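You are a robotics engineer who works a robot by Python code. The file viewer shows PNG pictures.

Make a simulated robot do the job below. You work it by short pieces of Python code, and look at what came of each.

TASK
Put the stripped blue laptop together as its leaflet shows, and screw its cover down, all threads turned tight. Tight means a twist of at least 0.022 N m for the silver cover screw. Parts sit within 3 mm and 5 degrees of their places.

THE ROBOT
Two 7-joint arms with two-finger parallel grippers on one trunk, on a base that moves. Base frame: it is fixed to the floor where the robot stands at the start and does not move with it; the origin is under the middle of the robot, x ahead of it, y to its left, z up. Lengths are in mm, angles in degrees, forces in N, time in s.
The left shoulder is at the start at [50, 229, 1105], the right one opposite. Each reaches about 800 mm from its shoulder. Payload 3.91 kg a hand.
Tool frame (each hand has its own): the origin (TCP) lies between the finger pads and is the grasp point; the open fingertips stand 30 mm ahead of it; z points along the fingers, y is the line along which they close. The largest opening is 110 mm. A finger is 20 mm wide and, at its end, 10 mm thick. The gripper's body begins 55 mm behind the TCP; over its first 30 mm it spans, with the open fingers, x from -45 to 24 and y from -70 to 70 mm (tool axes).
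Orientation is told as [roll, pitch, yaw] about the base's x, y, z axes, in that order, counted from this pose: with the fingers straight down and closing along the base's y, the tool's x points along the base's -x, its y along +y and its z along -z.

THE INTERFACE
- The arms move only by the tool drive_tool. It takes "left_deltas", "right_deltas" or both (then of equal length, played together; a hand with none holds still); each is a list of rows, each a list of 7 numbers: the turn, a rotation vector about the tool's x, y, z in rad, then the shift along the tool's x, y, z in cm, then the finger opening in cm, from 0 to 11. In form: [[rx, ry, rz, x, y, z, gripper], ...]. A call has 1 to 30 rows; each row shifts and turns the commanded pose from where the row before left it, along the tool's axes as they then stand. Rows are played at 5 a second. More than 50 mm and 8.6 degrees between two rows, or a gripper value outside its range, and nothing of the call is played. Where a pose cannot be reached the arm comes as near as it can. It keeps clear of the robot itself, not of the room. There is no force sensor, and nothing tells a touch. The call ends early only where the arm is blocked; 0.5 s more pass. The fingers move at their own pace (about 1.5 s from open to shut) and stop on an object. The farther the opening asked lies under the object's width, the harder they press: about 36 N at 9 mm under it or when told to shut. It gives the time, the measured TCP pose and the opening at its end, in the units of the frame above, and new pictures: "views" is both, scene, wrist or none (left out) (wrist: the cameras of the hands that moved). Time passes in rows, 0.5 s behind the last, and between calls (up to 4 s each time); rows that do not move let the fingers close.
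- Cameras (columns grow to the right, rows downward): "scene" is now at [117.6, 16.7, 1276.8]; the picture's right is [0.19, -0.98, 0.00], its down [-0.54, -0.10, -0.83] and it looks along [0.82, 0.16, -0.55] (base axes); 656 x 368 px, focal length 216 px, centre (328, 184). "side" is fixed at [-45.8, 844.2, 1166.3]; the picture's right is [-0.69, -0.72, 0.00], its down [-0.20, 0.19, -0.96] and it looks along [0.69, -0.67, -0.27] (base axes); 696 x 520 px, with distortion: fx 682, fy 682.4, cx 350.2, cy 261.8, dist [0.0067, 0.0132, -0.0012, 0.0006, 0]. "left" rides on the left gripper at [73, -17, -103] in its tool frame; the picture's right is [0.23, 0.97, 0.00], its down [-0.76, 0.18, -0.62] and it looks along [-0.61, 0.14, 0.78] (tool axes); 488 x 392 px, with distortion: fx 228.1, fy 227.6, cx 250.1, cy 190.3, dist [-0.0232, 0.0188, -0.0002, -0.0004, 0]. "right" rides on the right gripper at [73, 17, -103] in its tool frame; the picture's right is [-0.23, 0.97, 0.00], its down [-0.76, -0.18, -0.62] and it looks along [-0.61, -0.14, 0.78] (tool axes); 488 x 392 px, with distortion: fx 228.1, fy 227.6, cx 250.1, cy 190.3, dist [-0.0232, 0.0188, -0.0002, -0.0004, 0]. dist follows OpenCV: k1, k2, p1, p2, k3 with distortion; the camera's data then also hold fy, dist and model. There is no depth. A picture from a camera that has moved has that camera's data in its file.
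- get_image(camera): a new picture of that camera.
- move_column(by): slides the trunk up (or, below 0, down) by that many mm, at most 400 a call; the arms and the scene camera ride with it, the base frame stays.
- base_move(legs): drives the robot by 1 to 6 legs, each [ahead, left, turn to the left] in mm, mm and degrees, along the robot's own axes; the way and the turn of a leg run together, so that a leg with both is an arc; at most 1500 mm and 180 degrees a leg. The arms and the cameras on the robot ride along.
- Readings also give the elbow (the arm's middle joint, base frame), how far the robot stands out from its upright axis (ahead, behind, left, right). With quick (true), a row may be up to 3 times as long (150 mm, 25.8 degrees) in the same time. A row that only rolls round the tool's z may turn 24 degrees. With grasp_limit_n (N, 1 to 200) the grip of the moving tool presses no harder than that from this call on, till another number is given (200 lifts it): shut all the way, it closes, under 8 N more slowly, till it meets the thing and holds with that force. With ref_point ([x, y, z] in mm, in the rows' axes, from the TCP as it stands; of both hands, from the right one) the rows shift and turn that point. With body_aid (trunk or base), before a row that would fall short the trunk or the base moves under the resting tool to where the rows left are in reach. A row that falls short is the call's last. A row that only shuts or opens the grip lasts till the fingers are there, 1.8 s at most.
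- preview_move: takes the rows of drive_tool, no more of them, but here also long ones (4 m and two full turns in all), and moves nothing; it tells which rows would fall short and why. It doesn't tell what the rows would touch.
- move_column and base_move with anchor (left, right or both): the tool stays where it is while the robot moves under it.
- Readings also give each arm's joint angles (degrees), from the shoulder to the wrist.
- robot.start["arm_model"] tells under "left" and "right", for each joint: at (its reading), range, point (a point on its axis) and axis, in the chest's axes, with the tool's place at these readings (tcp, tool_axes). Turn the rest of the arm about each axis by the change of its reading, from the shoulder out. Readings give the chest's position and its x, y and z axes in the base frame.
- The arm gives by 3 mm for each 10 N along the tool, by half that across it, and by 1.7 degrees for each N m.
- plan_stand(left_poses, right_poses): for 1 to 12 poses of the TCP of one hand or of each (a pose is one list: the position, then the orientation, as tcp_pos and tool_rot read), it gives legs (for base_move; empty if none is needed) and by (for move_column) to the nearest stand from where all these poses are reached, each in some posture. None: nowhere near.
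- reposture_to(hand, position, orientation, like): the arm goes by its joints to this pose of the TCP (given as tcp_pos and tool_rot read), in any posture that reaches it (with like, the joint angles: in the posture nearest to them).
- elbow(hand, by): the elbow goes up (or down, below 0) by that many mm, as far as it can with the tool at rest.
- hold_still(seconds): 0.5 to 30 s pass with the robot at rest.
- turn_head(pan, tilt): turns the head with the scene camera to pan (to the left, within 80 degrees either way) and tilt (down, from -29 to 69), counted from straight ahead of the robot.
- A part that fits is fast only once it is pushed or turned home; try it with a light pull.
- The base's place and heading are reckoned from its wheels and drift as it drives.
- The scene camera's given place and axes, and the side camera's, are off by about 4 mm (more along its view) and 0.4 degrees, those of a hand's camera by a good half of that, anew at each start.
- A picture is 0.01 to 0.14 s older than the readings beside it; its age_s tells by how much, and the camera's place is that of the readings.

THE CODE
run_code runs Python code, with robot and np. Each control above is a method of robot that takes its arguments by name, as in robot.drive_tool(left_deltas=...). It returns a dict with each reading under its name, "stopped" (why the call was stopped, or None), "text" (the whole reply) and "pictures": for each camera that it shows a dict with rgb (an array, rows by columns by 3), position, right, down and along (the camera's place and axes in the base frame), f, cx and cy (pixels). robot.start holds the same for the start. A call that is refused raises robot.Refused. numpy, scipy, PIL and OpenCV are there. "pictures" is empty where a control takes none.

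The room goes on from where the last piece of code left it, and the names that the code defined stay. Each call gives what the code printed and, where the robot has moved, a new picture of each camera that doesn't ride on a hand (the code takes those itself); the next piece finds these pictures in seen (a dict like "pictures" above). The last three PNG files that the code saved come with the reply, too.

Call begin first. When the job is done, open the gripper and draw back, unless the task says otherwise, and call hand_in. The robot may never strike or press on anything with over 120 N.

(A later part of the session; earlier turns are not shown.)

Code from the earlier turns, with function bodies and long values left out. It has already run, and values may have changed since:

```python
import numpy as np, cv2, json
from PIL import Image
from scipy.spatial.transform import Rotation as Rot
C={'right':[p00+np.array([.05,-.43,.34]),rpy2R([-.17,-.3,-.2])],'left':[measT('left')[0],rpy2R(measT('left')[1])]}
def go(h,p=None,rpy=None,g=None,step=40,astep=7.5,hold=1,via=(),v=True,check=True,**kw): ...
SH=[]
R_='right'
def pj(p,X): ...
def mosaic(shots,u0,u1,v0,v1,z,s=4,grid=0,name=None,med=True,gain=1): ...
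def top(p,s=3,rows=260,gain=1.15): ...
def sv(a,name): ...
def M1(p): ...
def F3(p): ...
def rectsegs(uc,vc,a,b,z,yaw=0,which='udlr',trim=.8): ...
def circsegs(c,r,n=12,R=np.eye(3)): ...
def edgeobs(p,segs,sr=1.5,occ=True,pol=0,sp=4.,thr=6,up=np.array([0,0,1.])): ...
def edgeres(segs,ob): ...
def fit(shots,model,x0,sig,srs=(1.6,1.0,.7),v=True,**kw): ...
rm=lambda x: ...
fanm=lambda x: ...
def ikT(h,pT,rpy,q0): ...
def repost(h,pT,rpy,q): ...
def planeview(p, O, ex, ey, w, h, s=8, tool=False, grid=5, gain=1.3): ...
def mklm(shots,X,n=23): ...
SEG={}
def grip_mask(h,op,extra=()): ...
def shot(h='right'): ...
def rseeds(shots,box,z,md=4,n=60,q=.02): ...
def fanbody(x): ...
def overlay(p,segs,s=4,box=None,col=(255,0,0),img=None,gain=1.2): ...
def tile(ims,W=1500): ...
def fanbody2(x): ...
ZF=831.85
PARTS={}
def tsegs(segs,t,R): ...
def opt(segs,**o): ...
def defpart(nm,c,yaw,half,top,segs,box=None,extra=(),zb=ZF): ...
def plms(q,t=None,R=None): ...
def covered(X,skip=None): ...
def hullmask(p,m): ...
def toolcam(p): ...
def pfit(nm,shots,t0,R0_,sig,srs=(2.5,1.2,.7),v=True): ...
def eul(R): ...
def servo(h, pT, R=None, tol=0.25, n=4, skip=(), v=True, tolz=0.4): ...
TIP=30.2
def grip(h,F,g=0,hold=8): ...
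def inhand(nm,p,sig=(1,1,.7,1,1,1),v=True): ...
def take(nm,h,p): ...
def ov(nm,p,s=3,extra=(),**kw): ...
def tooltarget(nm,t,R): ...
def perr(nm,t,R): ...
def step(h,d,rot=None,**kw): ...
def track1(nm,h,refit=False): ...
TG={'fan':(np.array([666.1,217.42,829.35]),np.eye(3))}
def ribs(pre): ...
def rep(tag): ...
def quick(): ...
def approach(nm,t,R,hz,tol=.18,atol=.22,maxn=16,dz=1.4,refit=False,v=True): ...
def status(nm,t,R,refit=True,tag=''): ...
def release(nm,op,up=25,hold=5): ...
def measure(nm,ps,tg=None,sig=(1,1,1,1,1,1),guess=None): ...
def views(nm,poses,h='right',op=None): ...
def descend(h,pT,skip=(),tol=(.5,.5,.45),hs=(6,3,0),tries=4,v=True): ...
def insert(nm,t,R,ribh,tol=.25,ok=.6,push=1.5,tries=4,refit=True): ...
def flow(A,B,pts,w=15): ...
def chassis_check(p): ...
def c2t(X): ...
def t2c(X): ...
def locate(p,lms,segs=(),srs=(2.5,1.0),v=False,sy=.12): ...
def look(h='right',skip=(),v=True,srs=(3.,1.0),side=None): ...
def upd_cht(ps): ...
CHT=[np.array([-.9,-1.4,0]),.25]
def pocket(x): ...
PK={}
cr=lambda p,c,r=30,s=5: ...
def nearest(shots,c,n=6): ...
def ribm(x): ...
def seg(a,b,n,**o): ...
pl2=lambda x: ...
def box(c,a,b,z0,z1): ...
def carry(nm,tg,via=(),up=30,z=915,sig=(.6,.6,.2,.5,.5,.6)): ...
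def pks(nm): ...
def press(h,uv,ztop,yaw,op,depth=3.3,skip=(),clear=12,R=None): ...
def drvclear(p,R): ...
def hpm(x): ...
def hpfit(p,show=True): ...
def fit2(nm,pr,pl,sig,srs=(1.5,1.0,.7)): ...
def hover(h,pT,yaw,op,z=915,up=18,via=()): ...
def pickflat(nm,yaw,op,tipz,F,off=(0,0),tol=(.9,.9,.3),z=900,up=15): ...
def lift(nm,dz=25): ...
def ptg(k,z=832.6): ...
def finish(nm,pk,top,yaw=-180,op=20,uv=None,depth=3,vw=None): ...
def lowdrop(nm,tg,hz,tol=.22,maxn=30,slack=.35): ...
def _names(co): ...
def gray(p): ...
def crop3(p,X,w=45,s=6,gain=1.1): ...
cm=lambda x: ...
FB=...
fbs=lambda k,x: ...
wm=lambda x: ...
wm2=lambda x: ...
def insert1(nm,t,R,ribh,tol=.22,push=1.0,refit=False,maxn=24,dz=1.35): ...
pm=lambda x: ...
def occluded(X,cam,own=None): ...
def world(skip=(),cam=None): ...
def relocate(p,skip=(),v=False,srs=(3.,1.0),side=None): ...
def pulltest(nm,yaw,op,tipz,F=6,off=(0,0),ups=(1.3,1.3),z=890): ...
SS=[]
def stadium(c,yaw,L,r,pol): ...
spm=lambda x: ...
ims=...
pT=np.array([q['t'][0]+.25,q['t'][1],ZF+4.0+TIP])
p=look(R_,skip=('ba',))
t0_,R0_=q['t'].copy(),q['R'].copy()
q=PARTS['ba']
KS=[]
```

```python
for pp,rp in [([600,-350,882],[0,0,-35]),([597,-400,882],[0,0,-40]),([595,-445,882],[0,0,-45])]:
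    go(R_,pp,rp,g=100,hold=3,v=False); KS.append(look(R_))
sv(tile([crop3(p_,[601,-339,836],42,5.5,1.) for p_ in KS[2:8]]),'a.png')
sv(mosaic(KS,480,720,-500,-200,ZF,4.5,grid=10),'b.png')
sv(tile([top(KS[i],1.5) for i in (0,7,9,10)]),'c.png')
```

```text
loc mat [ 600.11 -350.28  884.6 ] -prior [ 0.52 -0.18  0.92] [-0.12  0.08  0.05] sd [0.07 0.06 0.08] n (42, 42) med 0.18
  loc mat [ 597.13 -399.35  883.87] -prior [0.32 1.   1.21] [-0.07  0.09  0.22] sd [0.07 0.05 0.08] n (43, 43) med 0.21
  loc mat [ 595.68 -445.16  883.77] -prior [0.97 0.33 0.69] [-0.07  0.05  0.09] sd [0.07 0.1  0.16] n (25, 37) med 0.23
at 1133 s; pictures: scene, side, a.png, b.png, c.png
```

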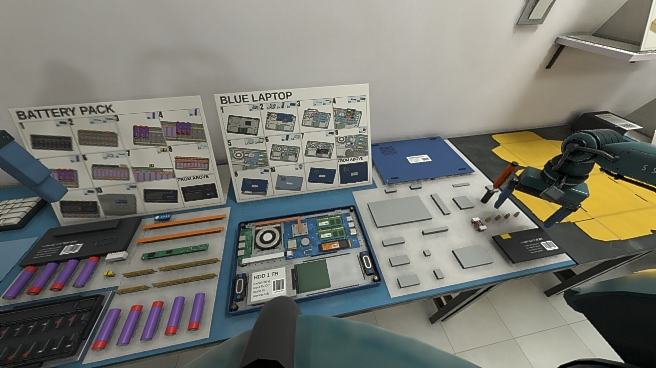

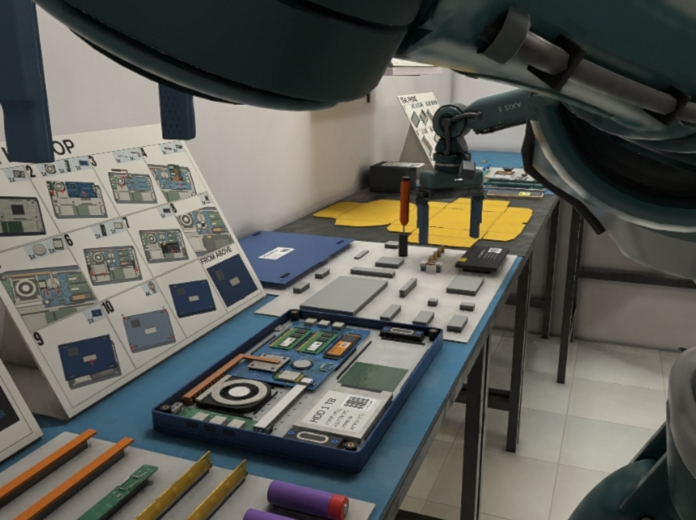

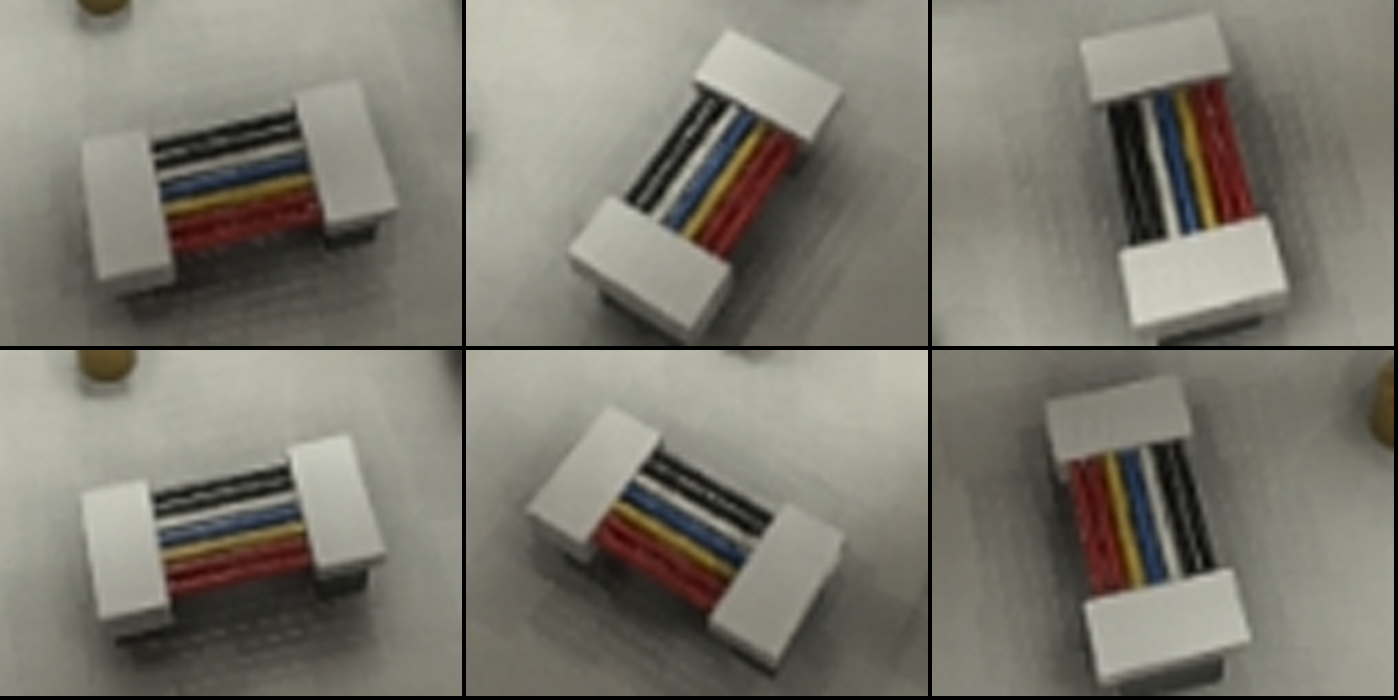

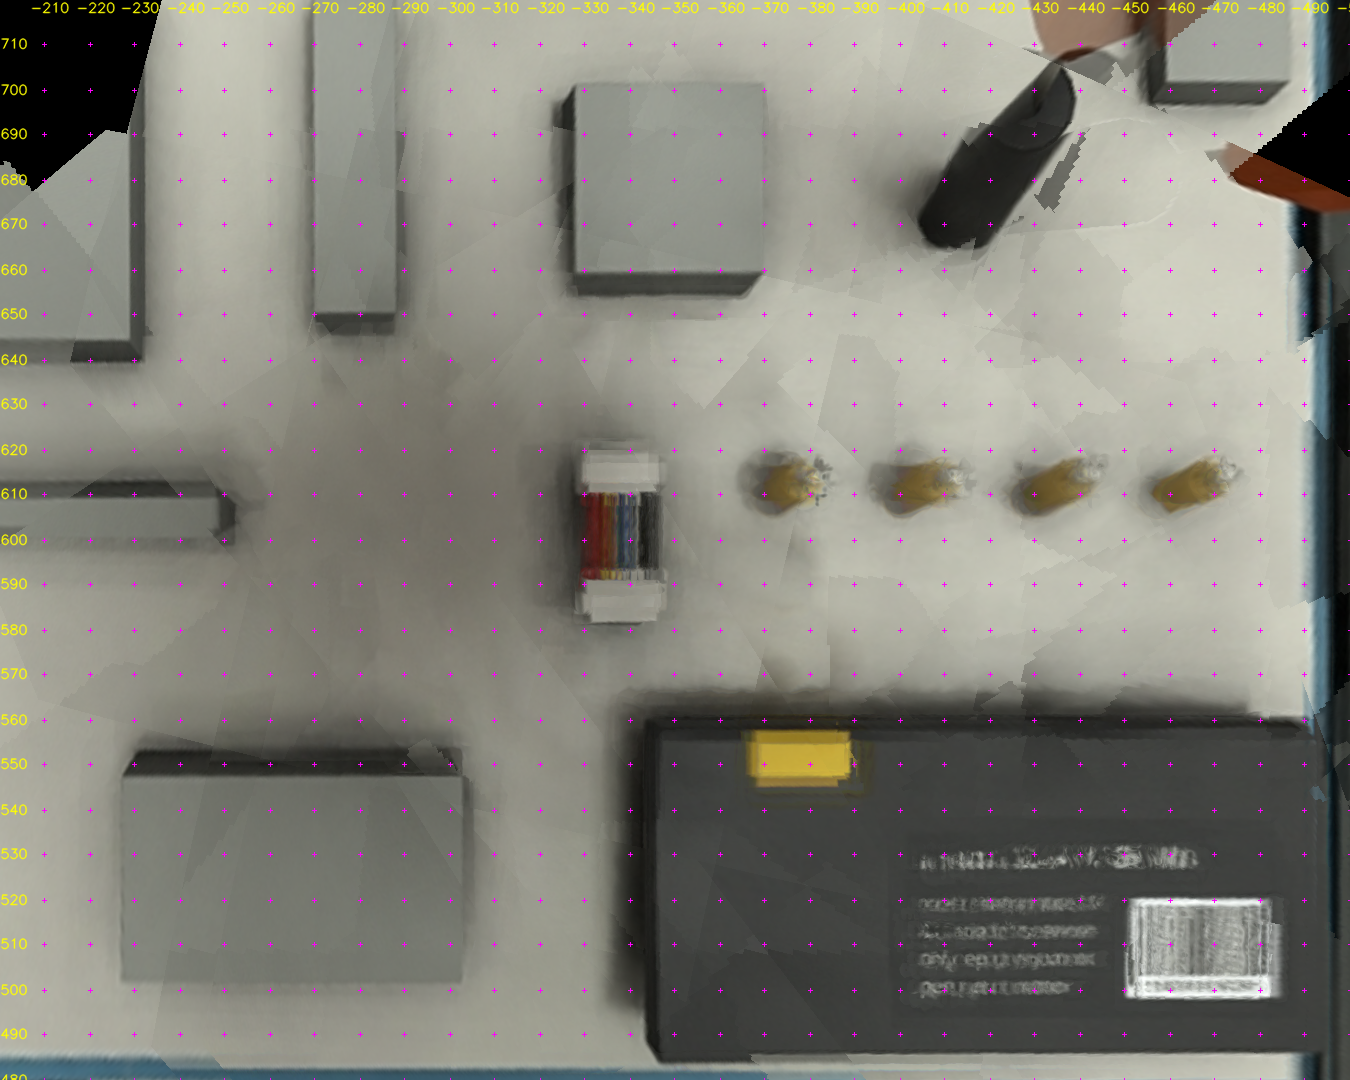

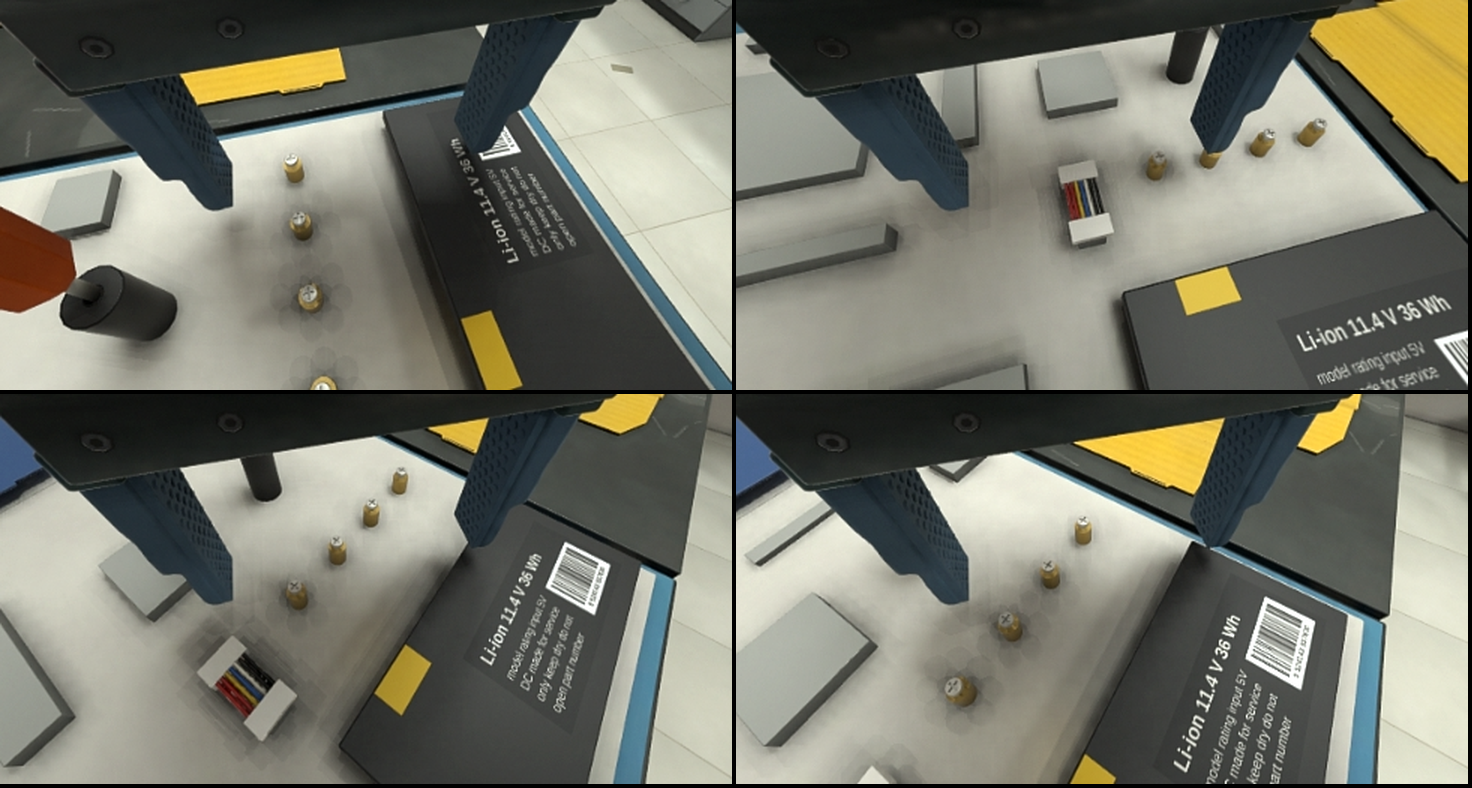

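```python
FB.update({'hd':[524.7,-265,23,38,ZF,0],'fan':[680.5,-348.7,21,21,ZF,0],'io':[690,-279,39.5,9,ZF,0]})
fbs=lambda k,x:opt(rectsegs(*x,which='dlr' if k in('mb','io') else 'udlr'),occ=False)
for it in range(2):
    for k in ['hd','fan','io']: FB[k]=fit(KS+SS,lambda x:fbs(k,x),FB[k],[1,1,1 if k!='io' else .01,1,.05,.3],srs=(1.2,.8,.6),v=k if it else False)
    SEG['foam']=[s for k in FB for s in fbs(k,FB[k])]
    for p_ in KS: relocate(p_,srs=(2,1,.7))
plm=lambda x:opt(rectsegs(*x),occ=False)
CS=KS[2:9]
xa=fit(CS,rm,[614.7,-337.5,4.5,9,838.3,0],[1,1,.5,.5,1,1],srs=(1.5,1,.6),v='far plug')
xb=fit(CS,rm,[587.5,-337.5,4.5,9,839.3,0],[1,1,.5,.5,1,1],srs=(1.5,1,.6),v='near plug')
sv(tile([overlay(p_,rm(xa)+rm(xb),6,gain=1) for p_ in CS]),'a.png')
SC=[]; ims=[]
for v0 in (-375,-405,-435,-465):
    near=sorted(KS,key=lambda p_:np.linalg.norm(p_['pos']-[613,v0,839]))[:8]
    x_=fit(near,cm,[613,v0,2.75,839],[1.5,1.5,.3,1.5],srs=(1.5,1,.6,.5),v='screw'); SC.append(x_)
    ims+=[overlay(p_,cm(x_),10,gain=1) for p_ in near[:4] if 15<pj(p_,[613,v0,839])[0][1]<300]
sv(tile(ims),'b.png')
```

```text
hd [ 524.24 -264.73   23.08   37.97  831.43    0.16] sd [0.04 0.04 0.03 0.04 0.04 0.06] n 207 med 0.06
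fan [ 680.7  -348.83   21.11   20.97  831.69    0.13] sd [0.03 0.03 0.03 0.03 0.03 0.08] n 243 med 0.06
io [ 690.2  -278.8    39.5     9.08  831.56    0.16] sd [0.05 0.02 0.01 0.02 0.03 0.05] n 279 med 0.09
far plug [ 614.51 -336.77    4.37    8.95  838.48   -0.03] sd [0.04 0.06 0.05 0.07 0.16 0.42] n 54 med 0.04
near plug [ 587.11 -336.86    4.41    8.91  839.34    0.29] sd [0.04 0.07 0.08 0.07 0.21 0.45] n 46 med 0.03
screw [ 613.77 -376.12    2.52  837.62] sd [0.06 0.06 0.07 0.21] n 90 med 0.26
screw [ 612.86 -405.52    2.64  838.35] sd [0.06 0.08 0.06 0.2 ] n 79 med 0.23
screw [ 612.76 -435.05    2.72  838.47] sd [0.06 0.11 0.06 0.19] n 89 med 0.23
screw [ 612.68 -464.71    2.82  838.91] sd [0.07 0.14 0.07 0.22] n 70 med 0.16
at 1133 s; pictures: a.png
```

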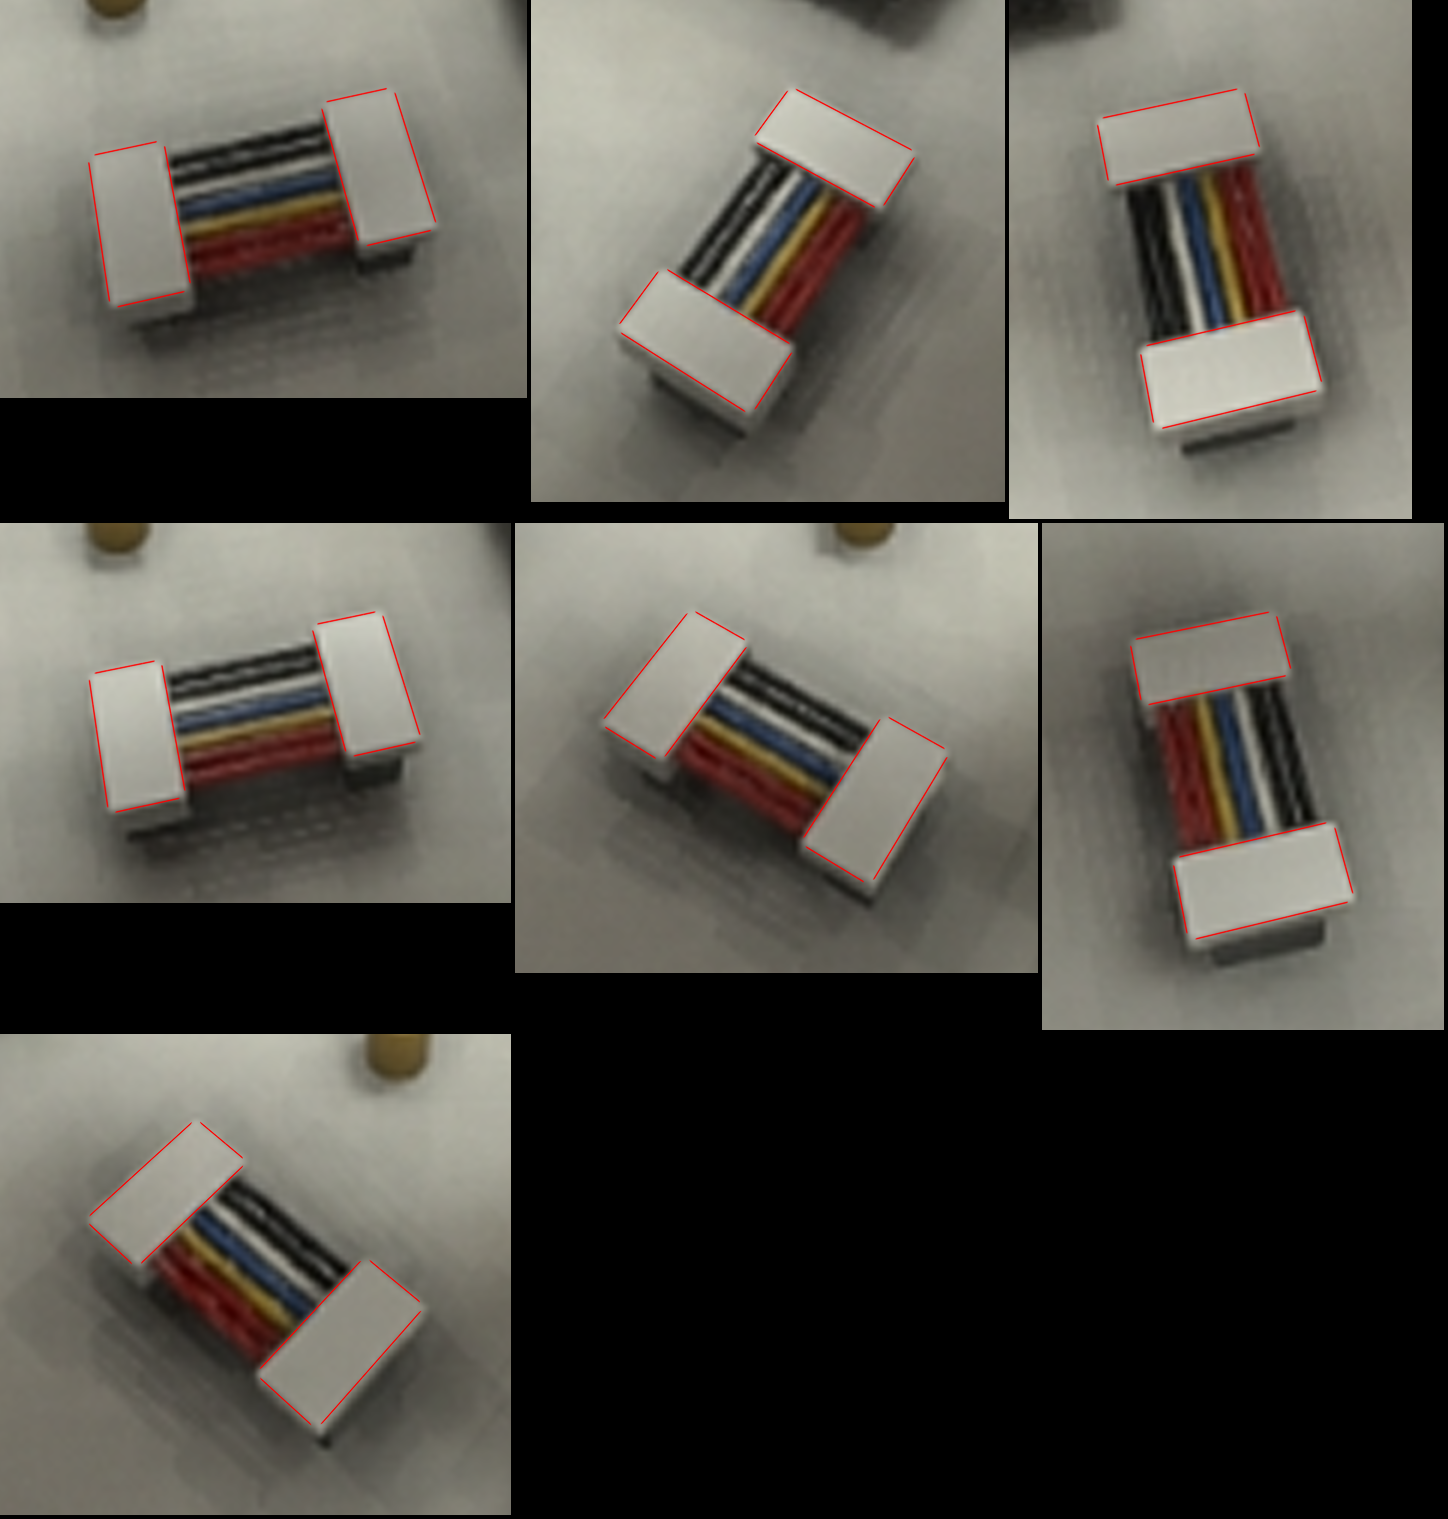

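```python
q=PARTS['ba']; pT=np.array([q['t'][0]+.25,q['t'][1],ZF+3.8+TIP])
hover(R_,pT,-90,82,z=890,up=18)
p=descend(R_,pT,tol=(.9,.7,.35),tries=7,hs=(8,3,0)); print(p['tp']-pT)
take('ba',R_,p); grip(R_,25); p2=lift('ba',22)
```

```text
r cmd [ 524.9 -414.9  883.8] [  0.   0. -90.] err [-0.8 -0.4  4. ] [-0.4   0.   -0.03] open 81.9 J [ 53 102 -75 102 -88  68 -89] t 1135.5
  descend e [-0.01  0.05 -0.7 ] n (30, 50) [ -0.01  -0.24 -89.89]
  descend e [-0.02  0.06 -0.73] n (30, 50) [ -0.01  -0.24 -89.9 ]
  descend e [ 0.    0.04 -0.65] n (30, 50) [ -0.02  -0.24 -89.88]
  descend e [ 0.98 -0.14 -0.25] n (30, 50) [ -0.01  -0.25 -89.88]
  descend e [-0.03  0.01 -0.21] n (30, 50) [ -0.02  -0.25 -89.88]
[ 0.03 -0.01  0.21]
  expected [ 0.16 -0.26 34.21]
  grip: opening 71.8
  pfit ba d [ 0.09 -0.03 -0.04 -0.04 -0.01  0.01] sd [0.02 0.04 0.06 0.07 0.09 0.04] n 30 81 med 0.21
  in hand [ 0.13 -0.17 34.25] world [ 524.69 -414.81  830.24] [-0.03 -0.03 -0.07]
  pfit ba d [ 0.02  0.05  0.05  0.01  0.01 -0.04] sd [0.02 0.03 0.05 0.07 0.09 0.03] n 30 81 med 0.21
  in hand [ 0.18 -0.16 34.2 ] world [ 524.94 -414.93  851.83] [-0.01 -0.02 -0.05]
  opening 71.8
at 1147 s; pictures: scene, side, a.png
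```

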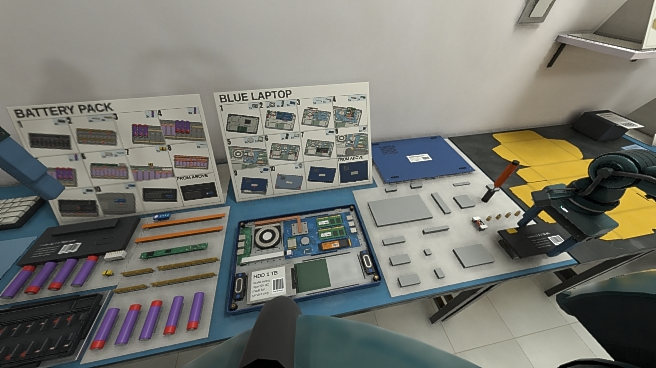

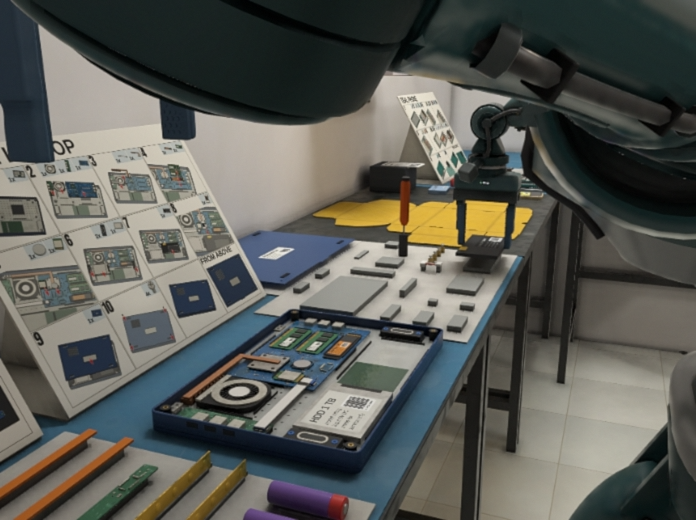

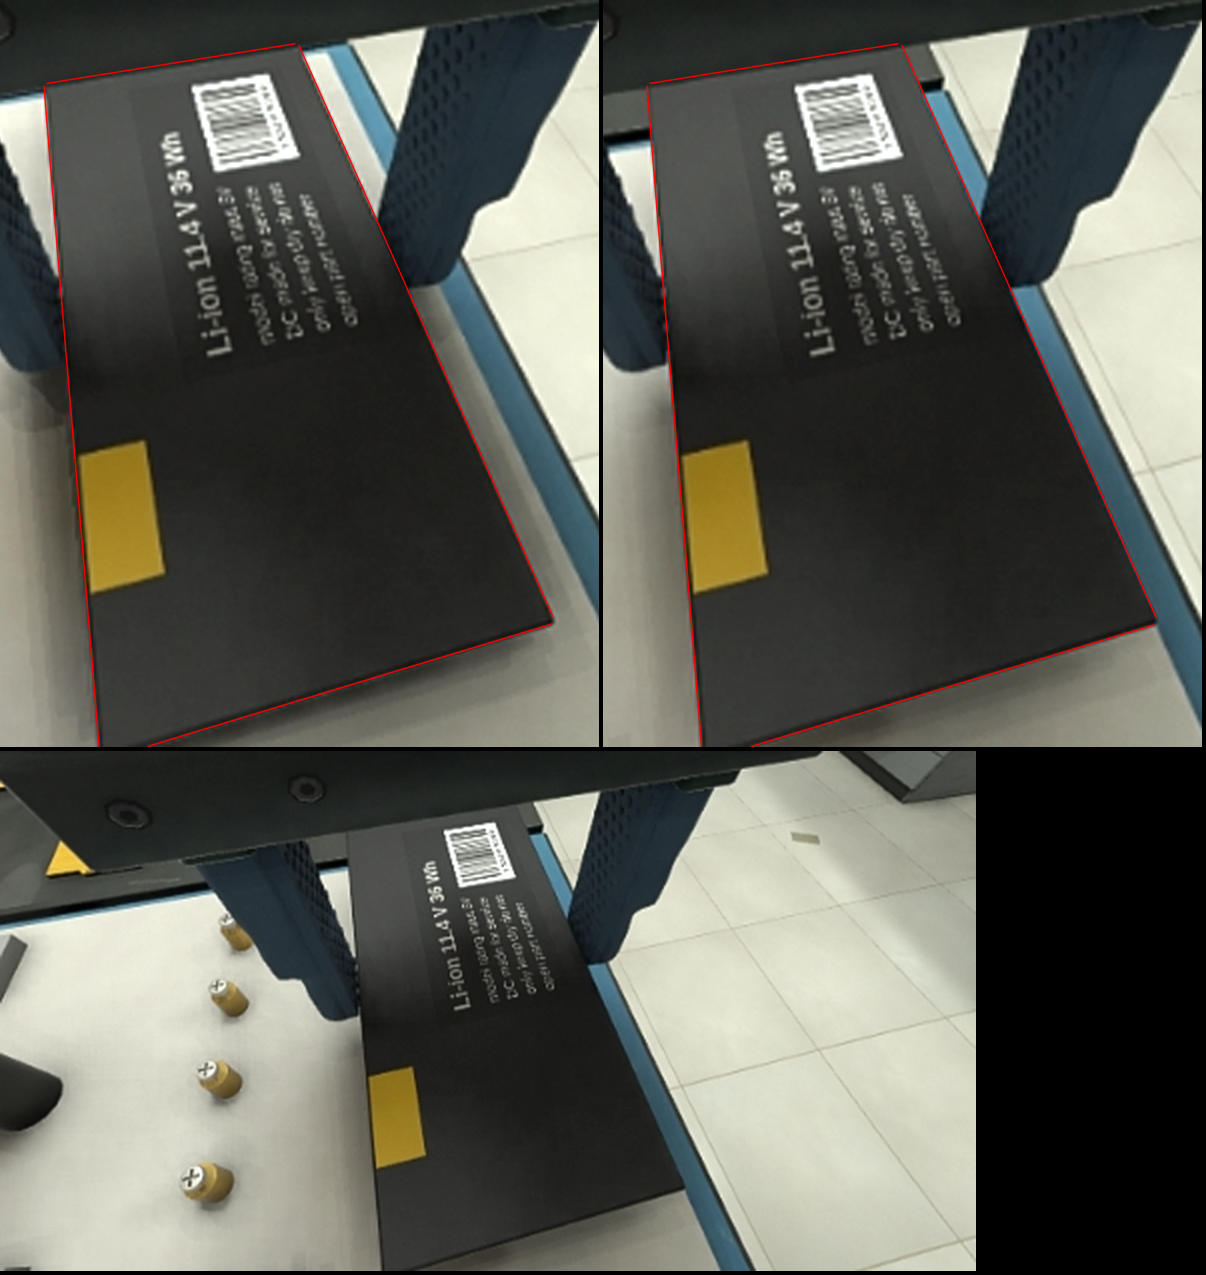

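```python
RY=lambda a:Rot.from_euler('y',a,degrees=True).as_matrix()
TG['ba0']=(np.array([PK['ba'][0]+6.2,PK['ba'][1],830.55]),RY(-1.7))
p=carry('ba',TG['ba0'],up=20,z=905,sig=(.2,.2,.1,.2,.2,.2))
sv(tile([ov('ba',p,3,pks('ba')),top(p,2)]),'a.png')
```

```text
r cmd [551.7  78.8 884.7] [  1.7  -0.2 -89.8] err [ 0.3 -0.2 -1.1] [-0.27  0.28  0.19] open 71.8 J [  66   28  -84  122 -113   97    1] t 1151.2
  loc ch [552.9   80.44 883.59] -prior [-0.88  0.01 -0.47] [-0.13  0.05 -0.06] sd [0.08 0.08 0.21] n (42, 159) med 0.56
  pfit ba d [-0.02  0.31  0.38  0.32 -0.06  0.27] sd [0.03 0.06 0.1  0.12 0.15 0.05] n 30 79 med 0.69
  in hand [ 0.48 -0.18 33.82] world [553.58  80.61 849.77] [ 0.02 -1.54  0.33]
at 1151 s; pictures: scene, side, a.png
```

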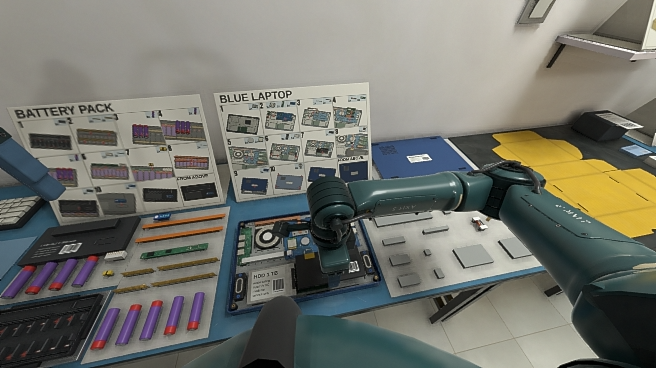

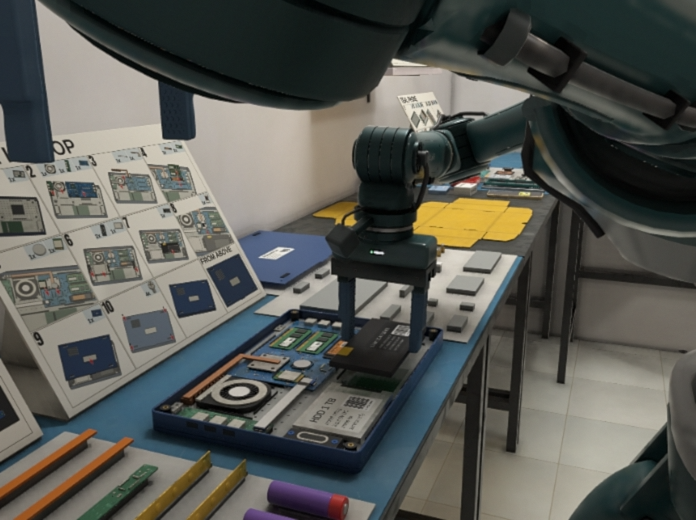

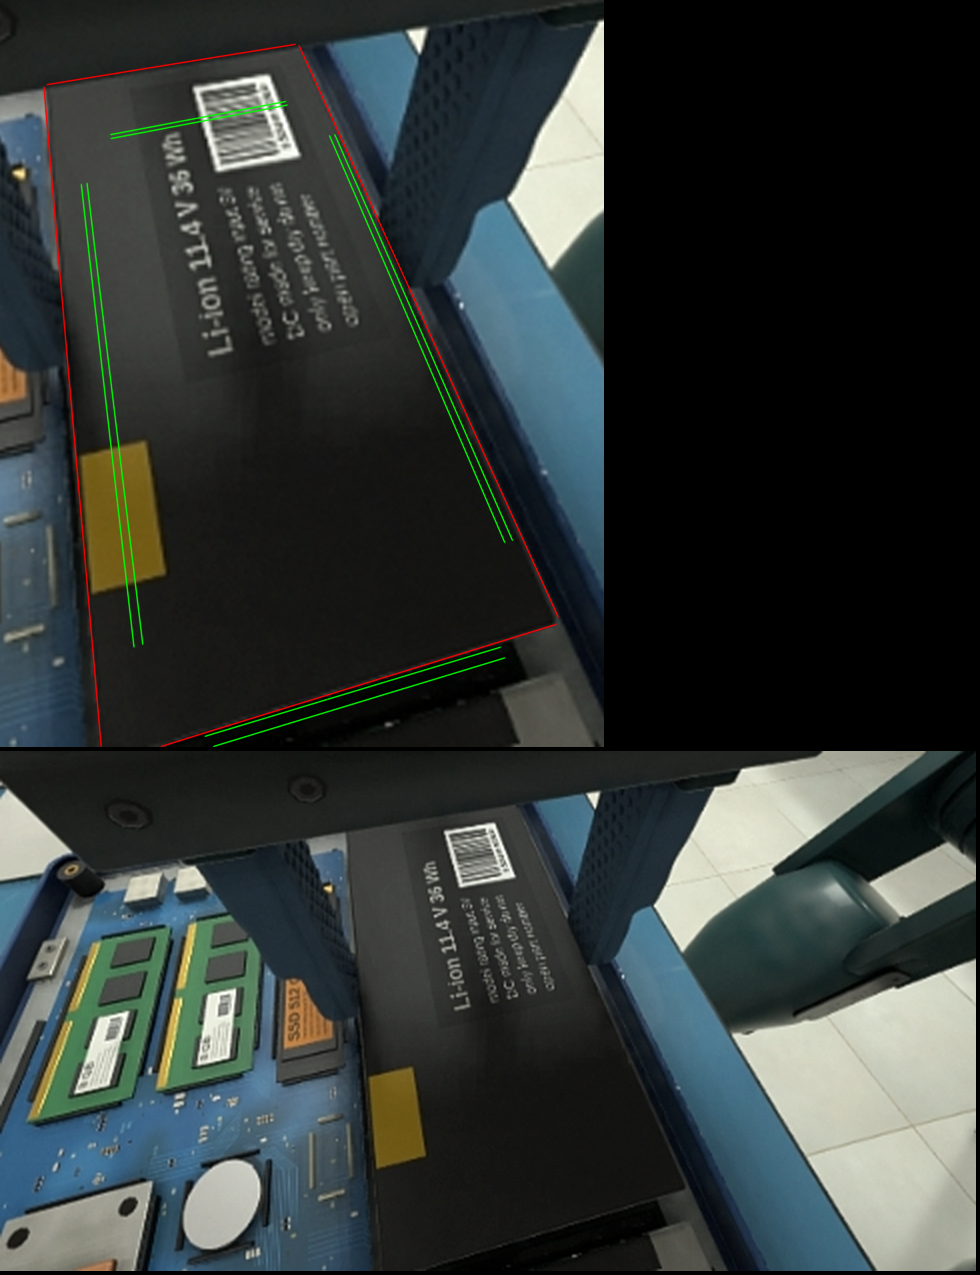

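```python
q=PARTS['ba']; p_c=p
for k in range(2): inhand('ba',p2,(.3,.3,.3,.3,.3,.3))
gsave=(q['gt'].copy(),q['gR'].copy())
# yellow tab in the part's frame, from the lift picture
tc=toolcam(p2); tabm=lambda x:tsegs(opt(rectsegs(x[0],x[1],x[2],x[3],7.15,0),occ=False),q['gt'],q['gR'])
xt=fit([tc],tabm,[29.5,39.7,6,10.2],[1,1,1,1],srs=(1.5,1,.6),v='tab')
q['segs0']=q['segs']; q['segs']=opt(rectsegs(*xt,7.15,0),occ=False)
inhand('ba',p_c,(.3,.3,.2,.2,.2,.3)); print(q['gt']-gsave[0]); q['gt'],q['gR']=gsave
p=approach('ba',*TG['ba0'],12.5,tol=.5,maxn=5)
sv(tile([overlay(SH[-1],tsegs(q['segs0'],q['t'],q['R'])+pks('ba'),3)]),'a.png')
```

```text
pfit ba d [ 0.04 -0.26 -0.28 -0.25 -0.01 -0.28] sd [0.02 0.04 0.07 0.09 0.16 0.03] n 30 81 med 0.16
  in hand [ 0.22 -0.14 34.1 ] world [ 524.96 -414.89  851.93] [ 0.06 -0.09 -0.06]
  pfit ba d [-0.   -0.01 -0.02 -0.02  0.01 -0.  ] sd [0.02 0.04 0.07 0.09 0.15 0.03] n 30 81 med 0.18
  in hand [ 0.21 -0.14 34.12] world [ 524.96 -414.9   851.91] [ 0.04 -0.08 -0.06]
tab [28.96 39.97  6.   11.04] sd [0.07 0.08 0.07 0.09] n 16 med 0.03
  pfit ba d [0.   0.08 0.04 0.05 0.01 0.01] sd [0.03 0.07 0.11 0.11 0.16 0.05] n 30 20 med 0.17
  in hand [ 0.29 -0.14 34.07] world [553.63  80.42 849.52] [-0.2  -1.53  0.06]
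[ 0.08  0.   -0.04]
  above 18.94 e [0.85 0.27] a [ 0.24 -0.16 -0.05] n (43, 159) sd [0.08 0.08 0.21]
  above 16.55 e [-0.28  0.43] a [ 0.25 -0.14 -0.04] n (41, 154) sd [0.07 0.08 0.21]
  above 14.99 e [0.66 0.37] a [ 0.24 -0.14 -0.  ] n (44, 151) sd [0.07 0.08 0.21]
  above 13.55 e [-0.3   0.45] a [ 0.22 -0.15 -0.02] n (42, 149) sd [0.07 0.08 0.21]
  above 13.00 e [0.65 0.42] a [ 0.29 -0.19 -0.03] n (42, 146) sd [0.07 0.09 0.21]
  NOT converged
at 1155 s; pictures: scene, side, a.png
```

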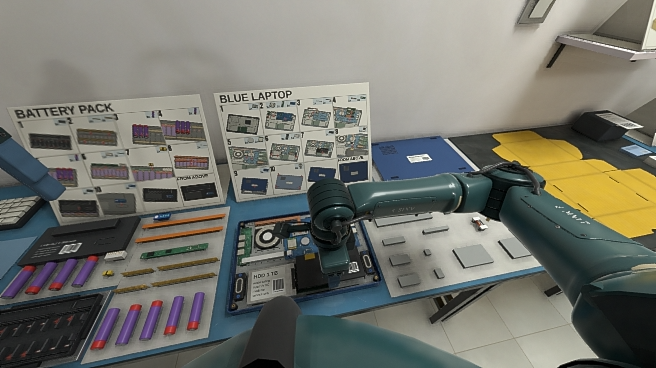

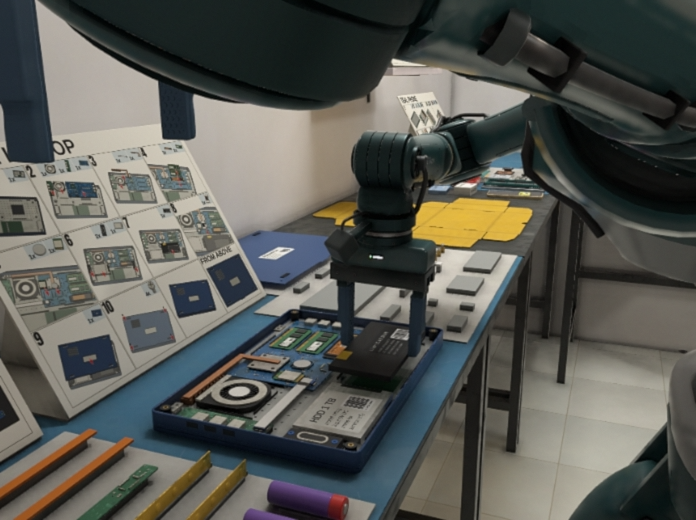

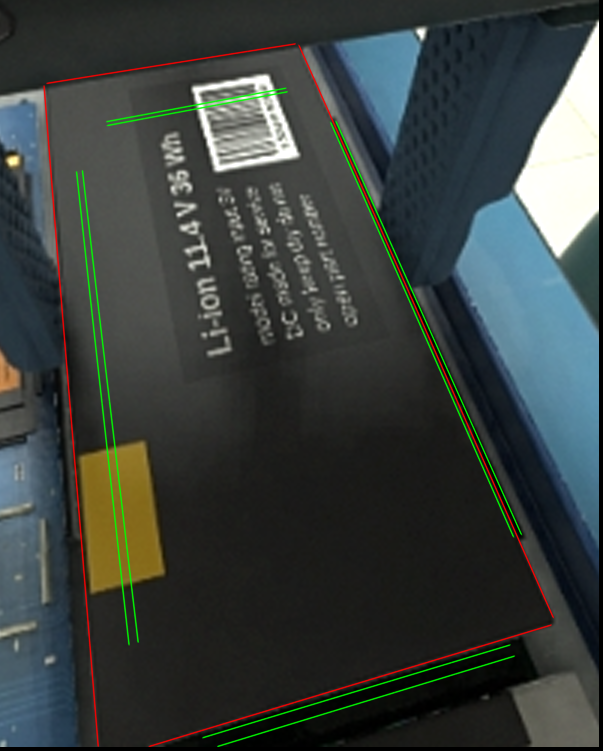

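```python
p,e=insert1('ba',*TG['ba0'],2.1,tol=np.array([.7,.27]),push=1.0,maxn=30)
sv(tile([overlay(p,tsegs(q['segs0'],q['t'],q['R'])+pks('ba'),3)]),'a.png')
```

```text
start above 2.66 e [-0.18 -0.16] a [ 0.23 -0.1   0.02] n (38, 141) sd [0.06 0.08 0.13]
   above 1.35 e [1.2  0.54] a [ 0.18 -0.19 -0.03] act-cmd [-0.27  0.06 -1.46] gt [ 0.21 -0.14 34.12] op 71.8
   above 0.68 e [0.88 0.59] a [ 0.31 -0.12  0.02] act-cmd [ 0.    0.09 -0.78] gt [ 0.21 -0.14 34.12] op 71.8
   above 0.22 e [0.72 0.27] a [ 0.02  0.11 -0.  ] act-cmd [0.03 0.24 0.11] gt [ 0.21 -0.14 34.12] op 71.8
at 1161 s; pictures: scene, side, a.png
```

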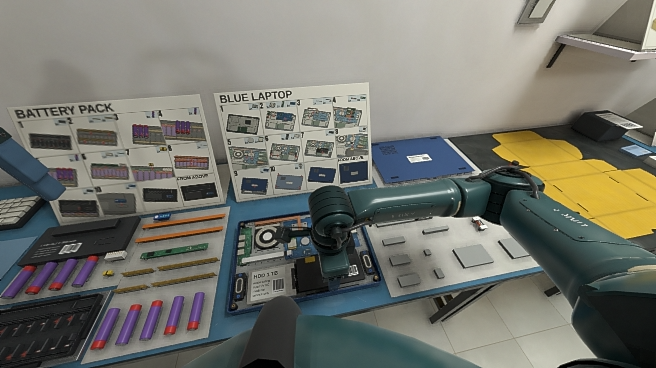

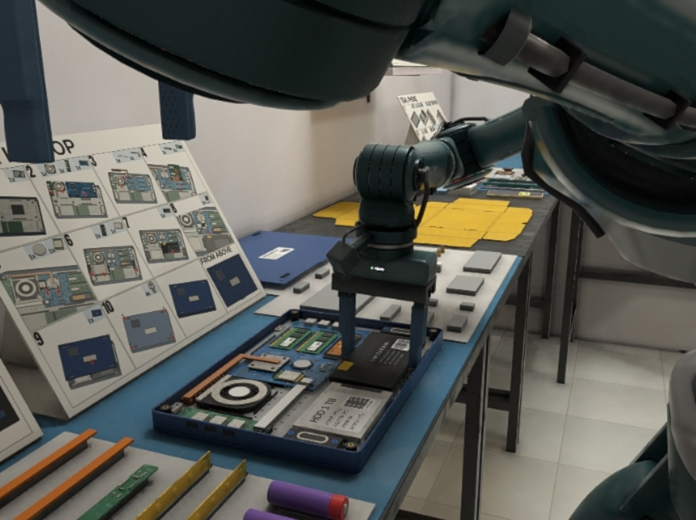

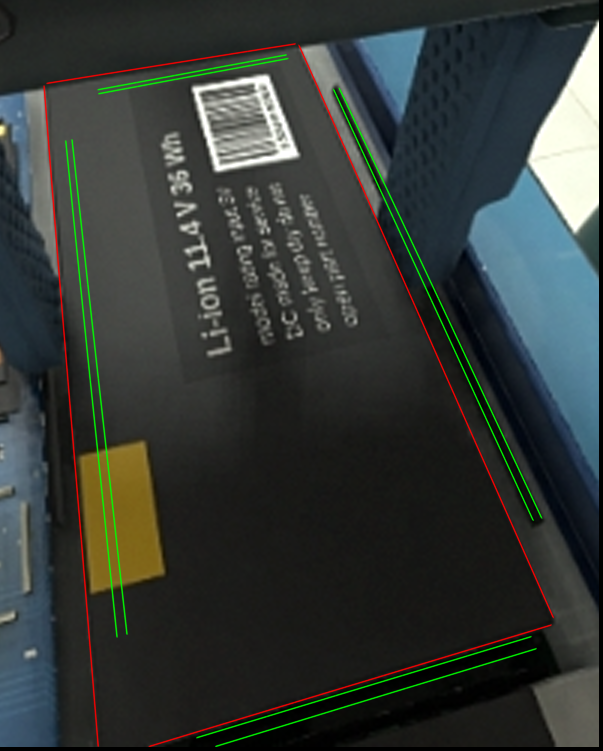

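```python
step(R_,np.array([0.3,0,1.2]),hold=1)
release('ba',75.2,up=20)
ps=views('ba',[([540,80,885],[0,0,-90])],op=108); measure('ba',ps,TG['ba'],guess=TG['ba0'],sig=(1,1,1,1,1,1))
sv(tile([overlay(ps[0],tsegs(q['segs0'],q['t'],q['R'])+pks('ba'),3)]),'a.png')
```

```text
pfit ba d [-0.69 -0.18 -0.14  0.08 -0.73  0.03] sd [0.04 0.09 0.17 0.14 0.3  0.05] n 33 20 med 0.22
  ba off by [ 5.52 -0.18  1.04] deg [ 0.08 -2.43  0.01] at [553.78  80.43 830.39]
at 1165 s; pictures: scene, side, a.png
```

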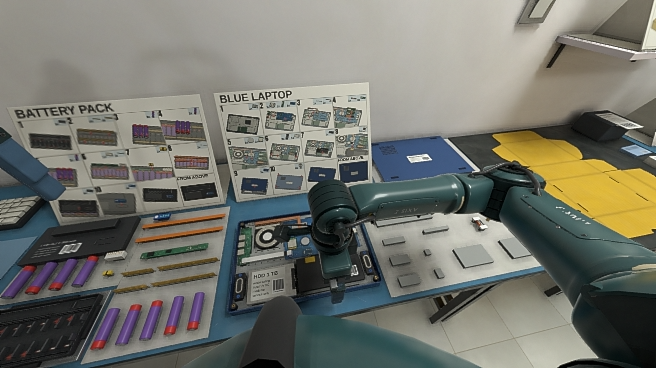

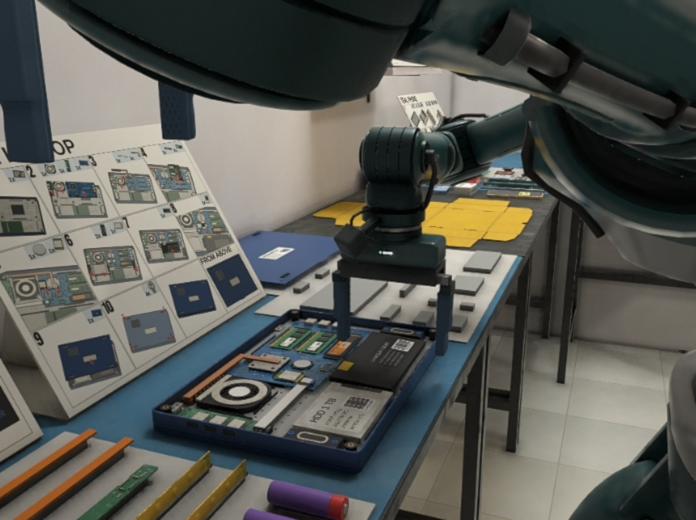

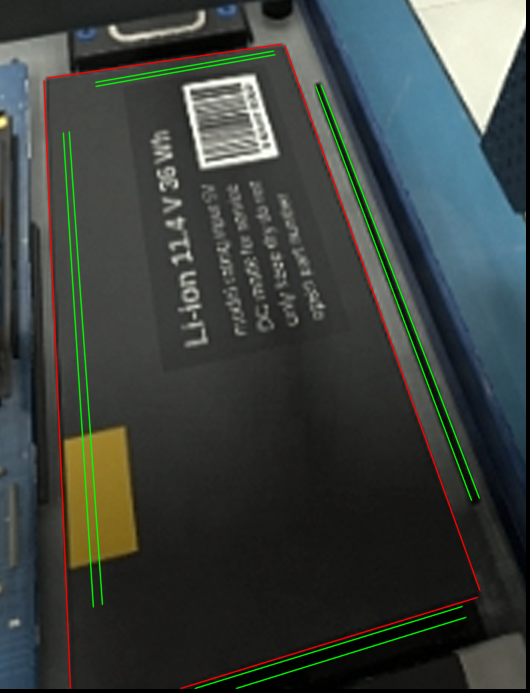

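```python
pT=np.array([539.0,80.5,836.35+TIP])
go(R_,c2t(pT+[0,0,12]),[0,0,-90+CHT[1]],v=False,hold=2)
p=descend(R_,pT,tol=(1.,1.,.4),tries=4,skip=('ba',)); print(p['tp']-pT)
for k in range(12):
    step(R_,np.array([-1.3,0,float(np.clip(pT[2]-p['tp'][2],-.4,.4))*.5]),hold=2); p=look(R_,skip=('ba',),v=False)
    q['t'],q['R']=pfit('ba',[p],q['t']+[-.6 if p['tp'][0]+53.8<q['t'][0]+36 else 0,0,0],q['R'],(1.5,.3,1,.2,1.5,.3),v=False)
    print(k,'pad u %.2f tip z %.2f'%(p['tp'][0]+53.8,p['tp'][2]-TIP),'battery off',(q['t']-TG['ba'][0]).round(2),eul(q['R']).round(2),'act-cmd',(p['tp']-p['cp']).round(2))
    if q['t'][0]-TG['ba'][0][0]<.45 or p['tp'][0]+53.8<583.8: break
sv(tile([overlay(p,tsegs(q['segs0'],q['t'],q['R'])+pks('ba'),3)]),'a.png')
```

```text
descend e [0.1  0.9  0.02] n (19, 94) [  0.13  -0.25 -90.19]
[-0.1  -0.9  -0.02]
0 pad u 590.84 tip z 836.39 battery off [ 5.55 -0.11  1.01] [-0.03 -2.55 -0.03] act-cmd [ 0.57  0.69 -1.53]
1 pad u 589.88 tip z 836.43 battery off [ 5.6  -0.15  1.08] [-0.03 -2.46 -0.03] act-cmd [ 0.9   0.82 -1.47]
2 pad u 588.53 tip z 836.54 battery off [ 4.51 -0.03  1.09] [ 0.01 -2.62 -0.06] act-cmd [ 0.86  1.03 -1.32]
3 pad u 587.41 tip z 836.66 battery off [ 3.33 -0.17  1.17] [-0.01 -2.5  -0.15] act-cmd [ 1.03  0.39 -1.11]
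4 pad u 586.61 tip z 836.68 battery off [ 2.52 -0.17  1.14] [-0.04 -2.38 -0.16] act-cmd [ 1.53  0.45 -0.93]
5 pad u 585.06 tip z 835.58 battery off [-0.11 -0.   -0.47] [-0.   -0.01  0.23] act-cmd [ 1.28  0.67 -1.86]
at 1172 s; pictures: scene, side, a.png
```

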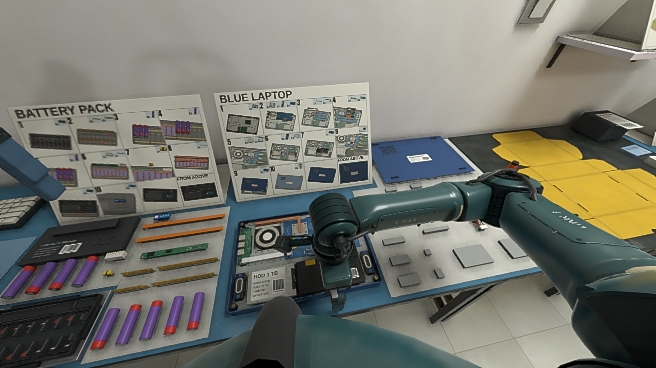

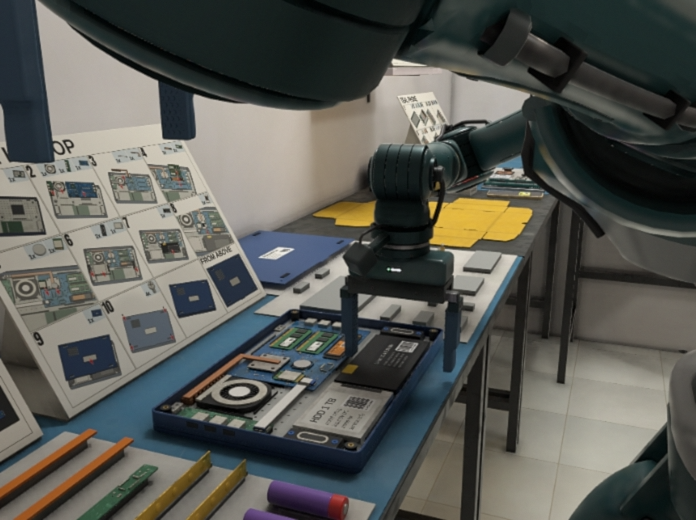

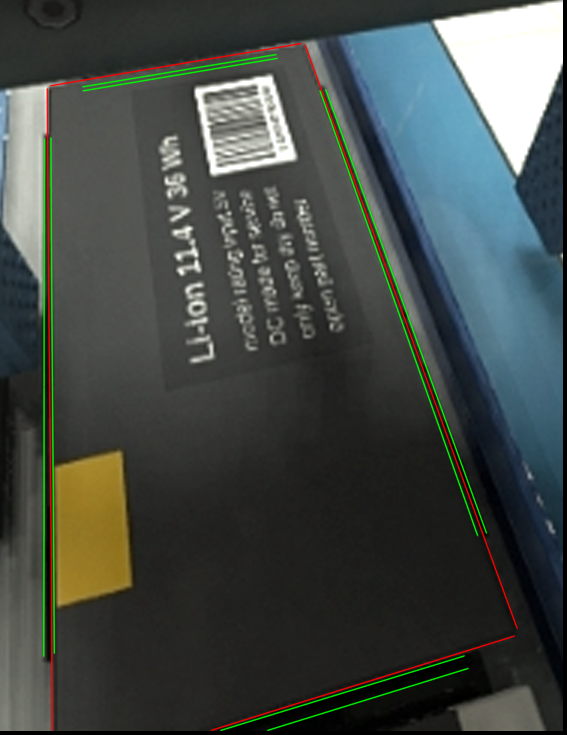

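```python
step(R_,np.array([1.5,0,1.5]),hold=1); go(R_,C[R_][0]+[0,0,18],v=False,step=8)
go(R_,[548,80,885],[0,0,-180],g=50,v=False,hold=4)
ims=finish('ba',pks('ba'),836.3,yaw=-180,op=50,depth=4,vw=[([545,80,895],[0,0,-180]),([555,75,895],[0,0,-90])])
upd_cht(SH[-2:]); Image.open('p8.png').save('b.png')
sv(tile([overlay(p_,tsegs(q['segs0'],q['t'],q['R'])+pks('ba')+pks('sB'),3) for p_ in SH[-2:]]),'a.png')
```

```text
press: tips at z 836.02 (top 836.30) xy [ 0.51 -0.02] force ~12 N (57, 189)
  pfit ba d [-0.01 -0.05 -0.2   0.07  0.12  0.14] sd [0.03 0.02 0.06 0.11 0.2  0.03] n 63 40 med 0.27
  ba off by [-0.01 -0.05 -0.2 ] deg [0.07 0.12 0.14] at [548.26  80.57 829.15]
  chassis now at [-1.65 -1.6   0.  ] yaw 0.12
at 1185 s; pictures: scene, side, b.png, a.png
```

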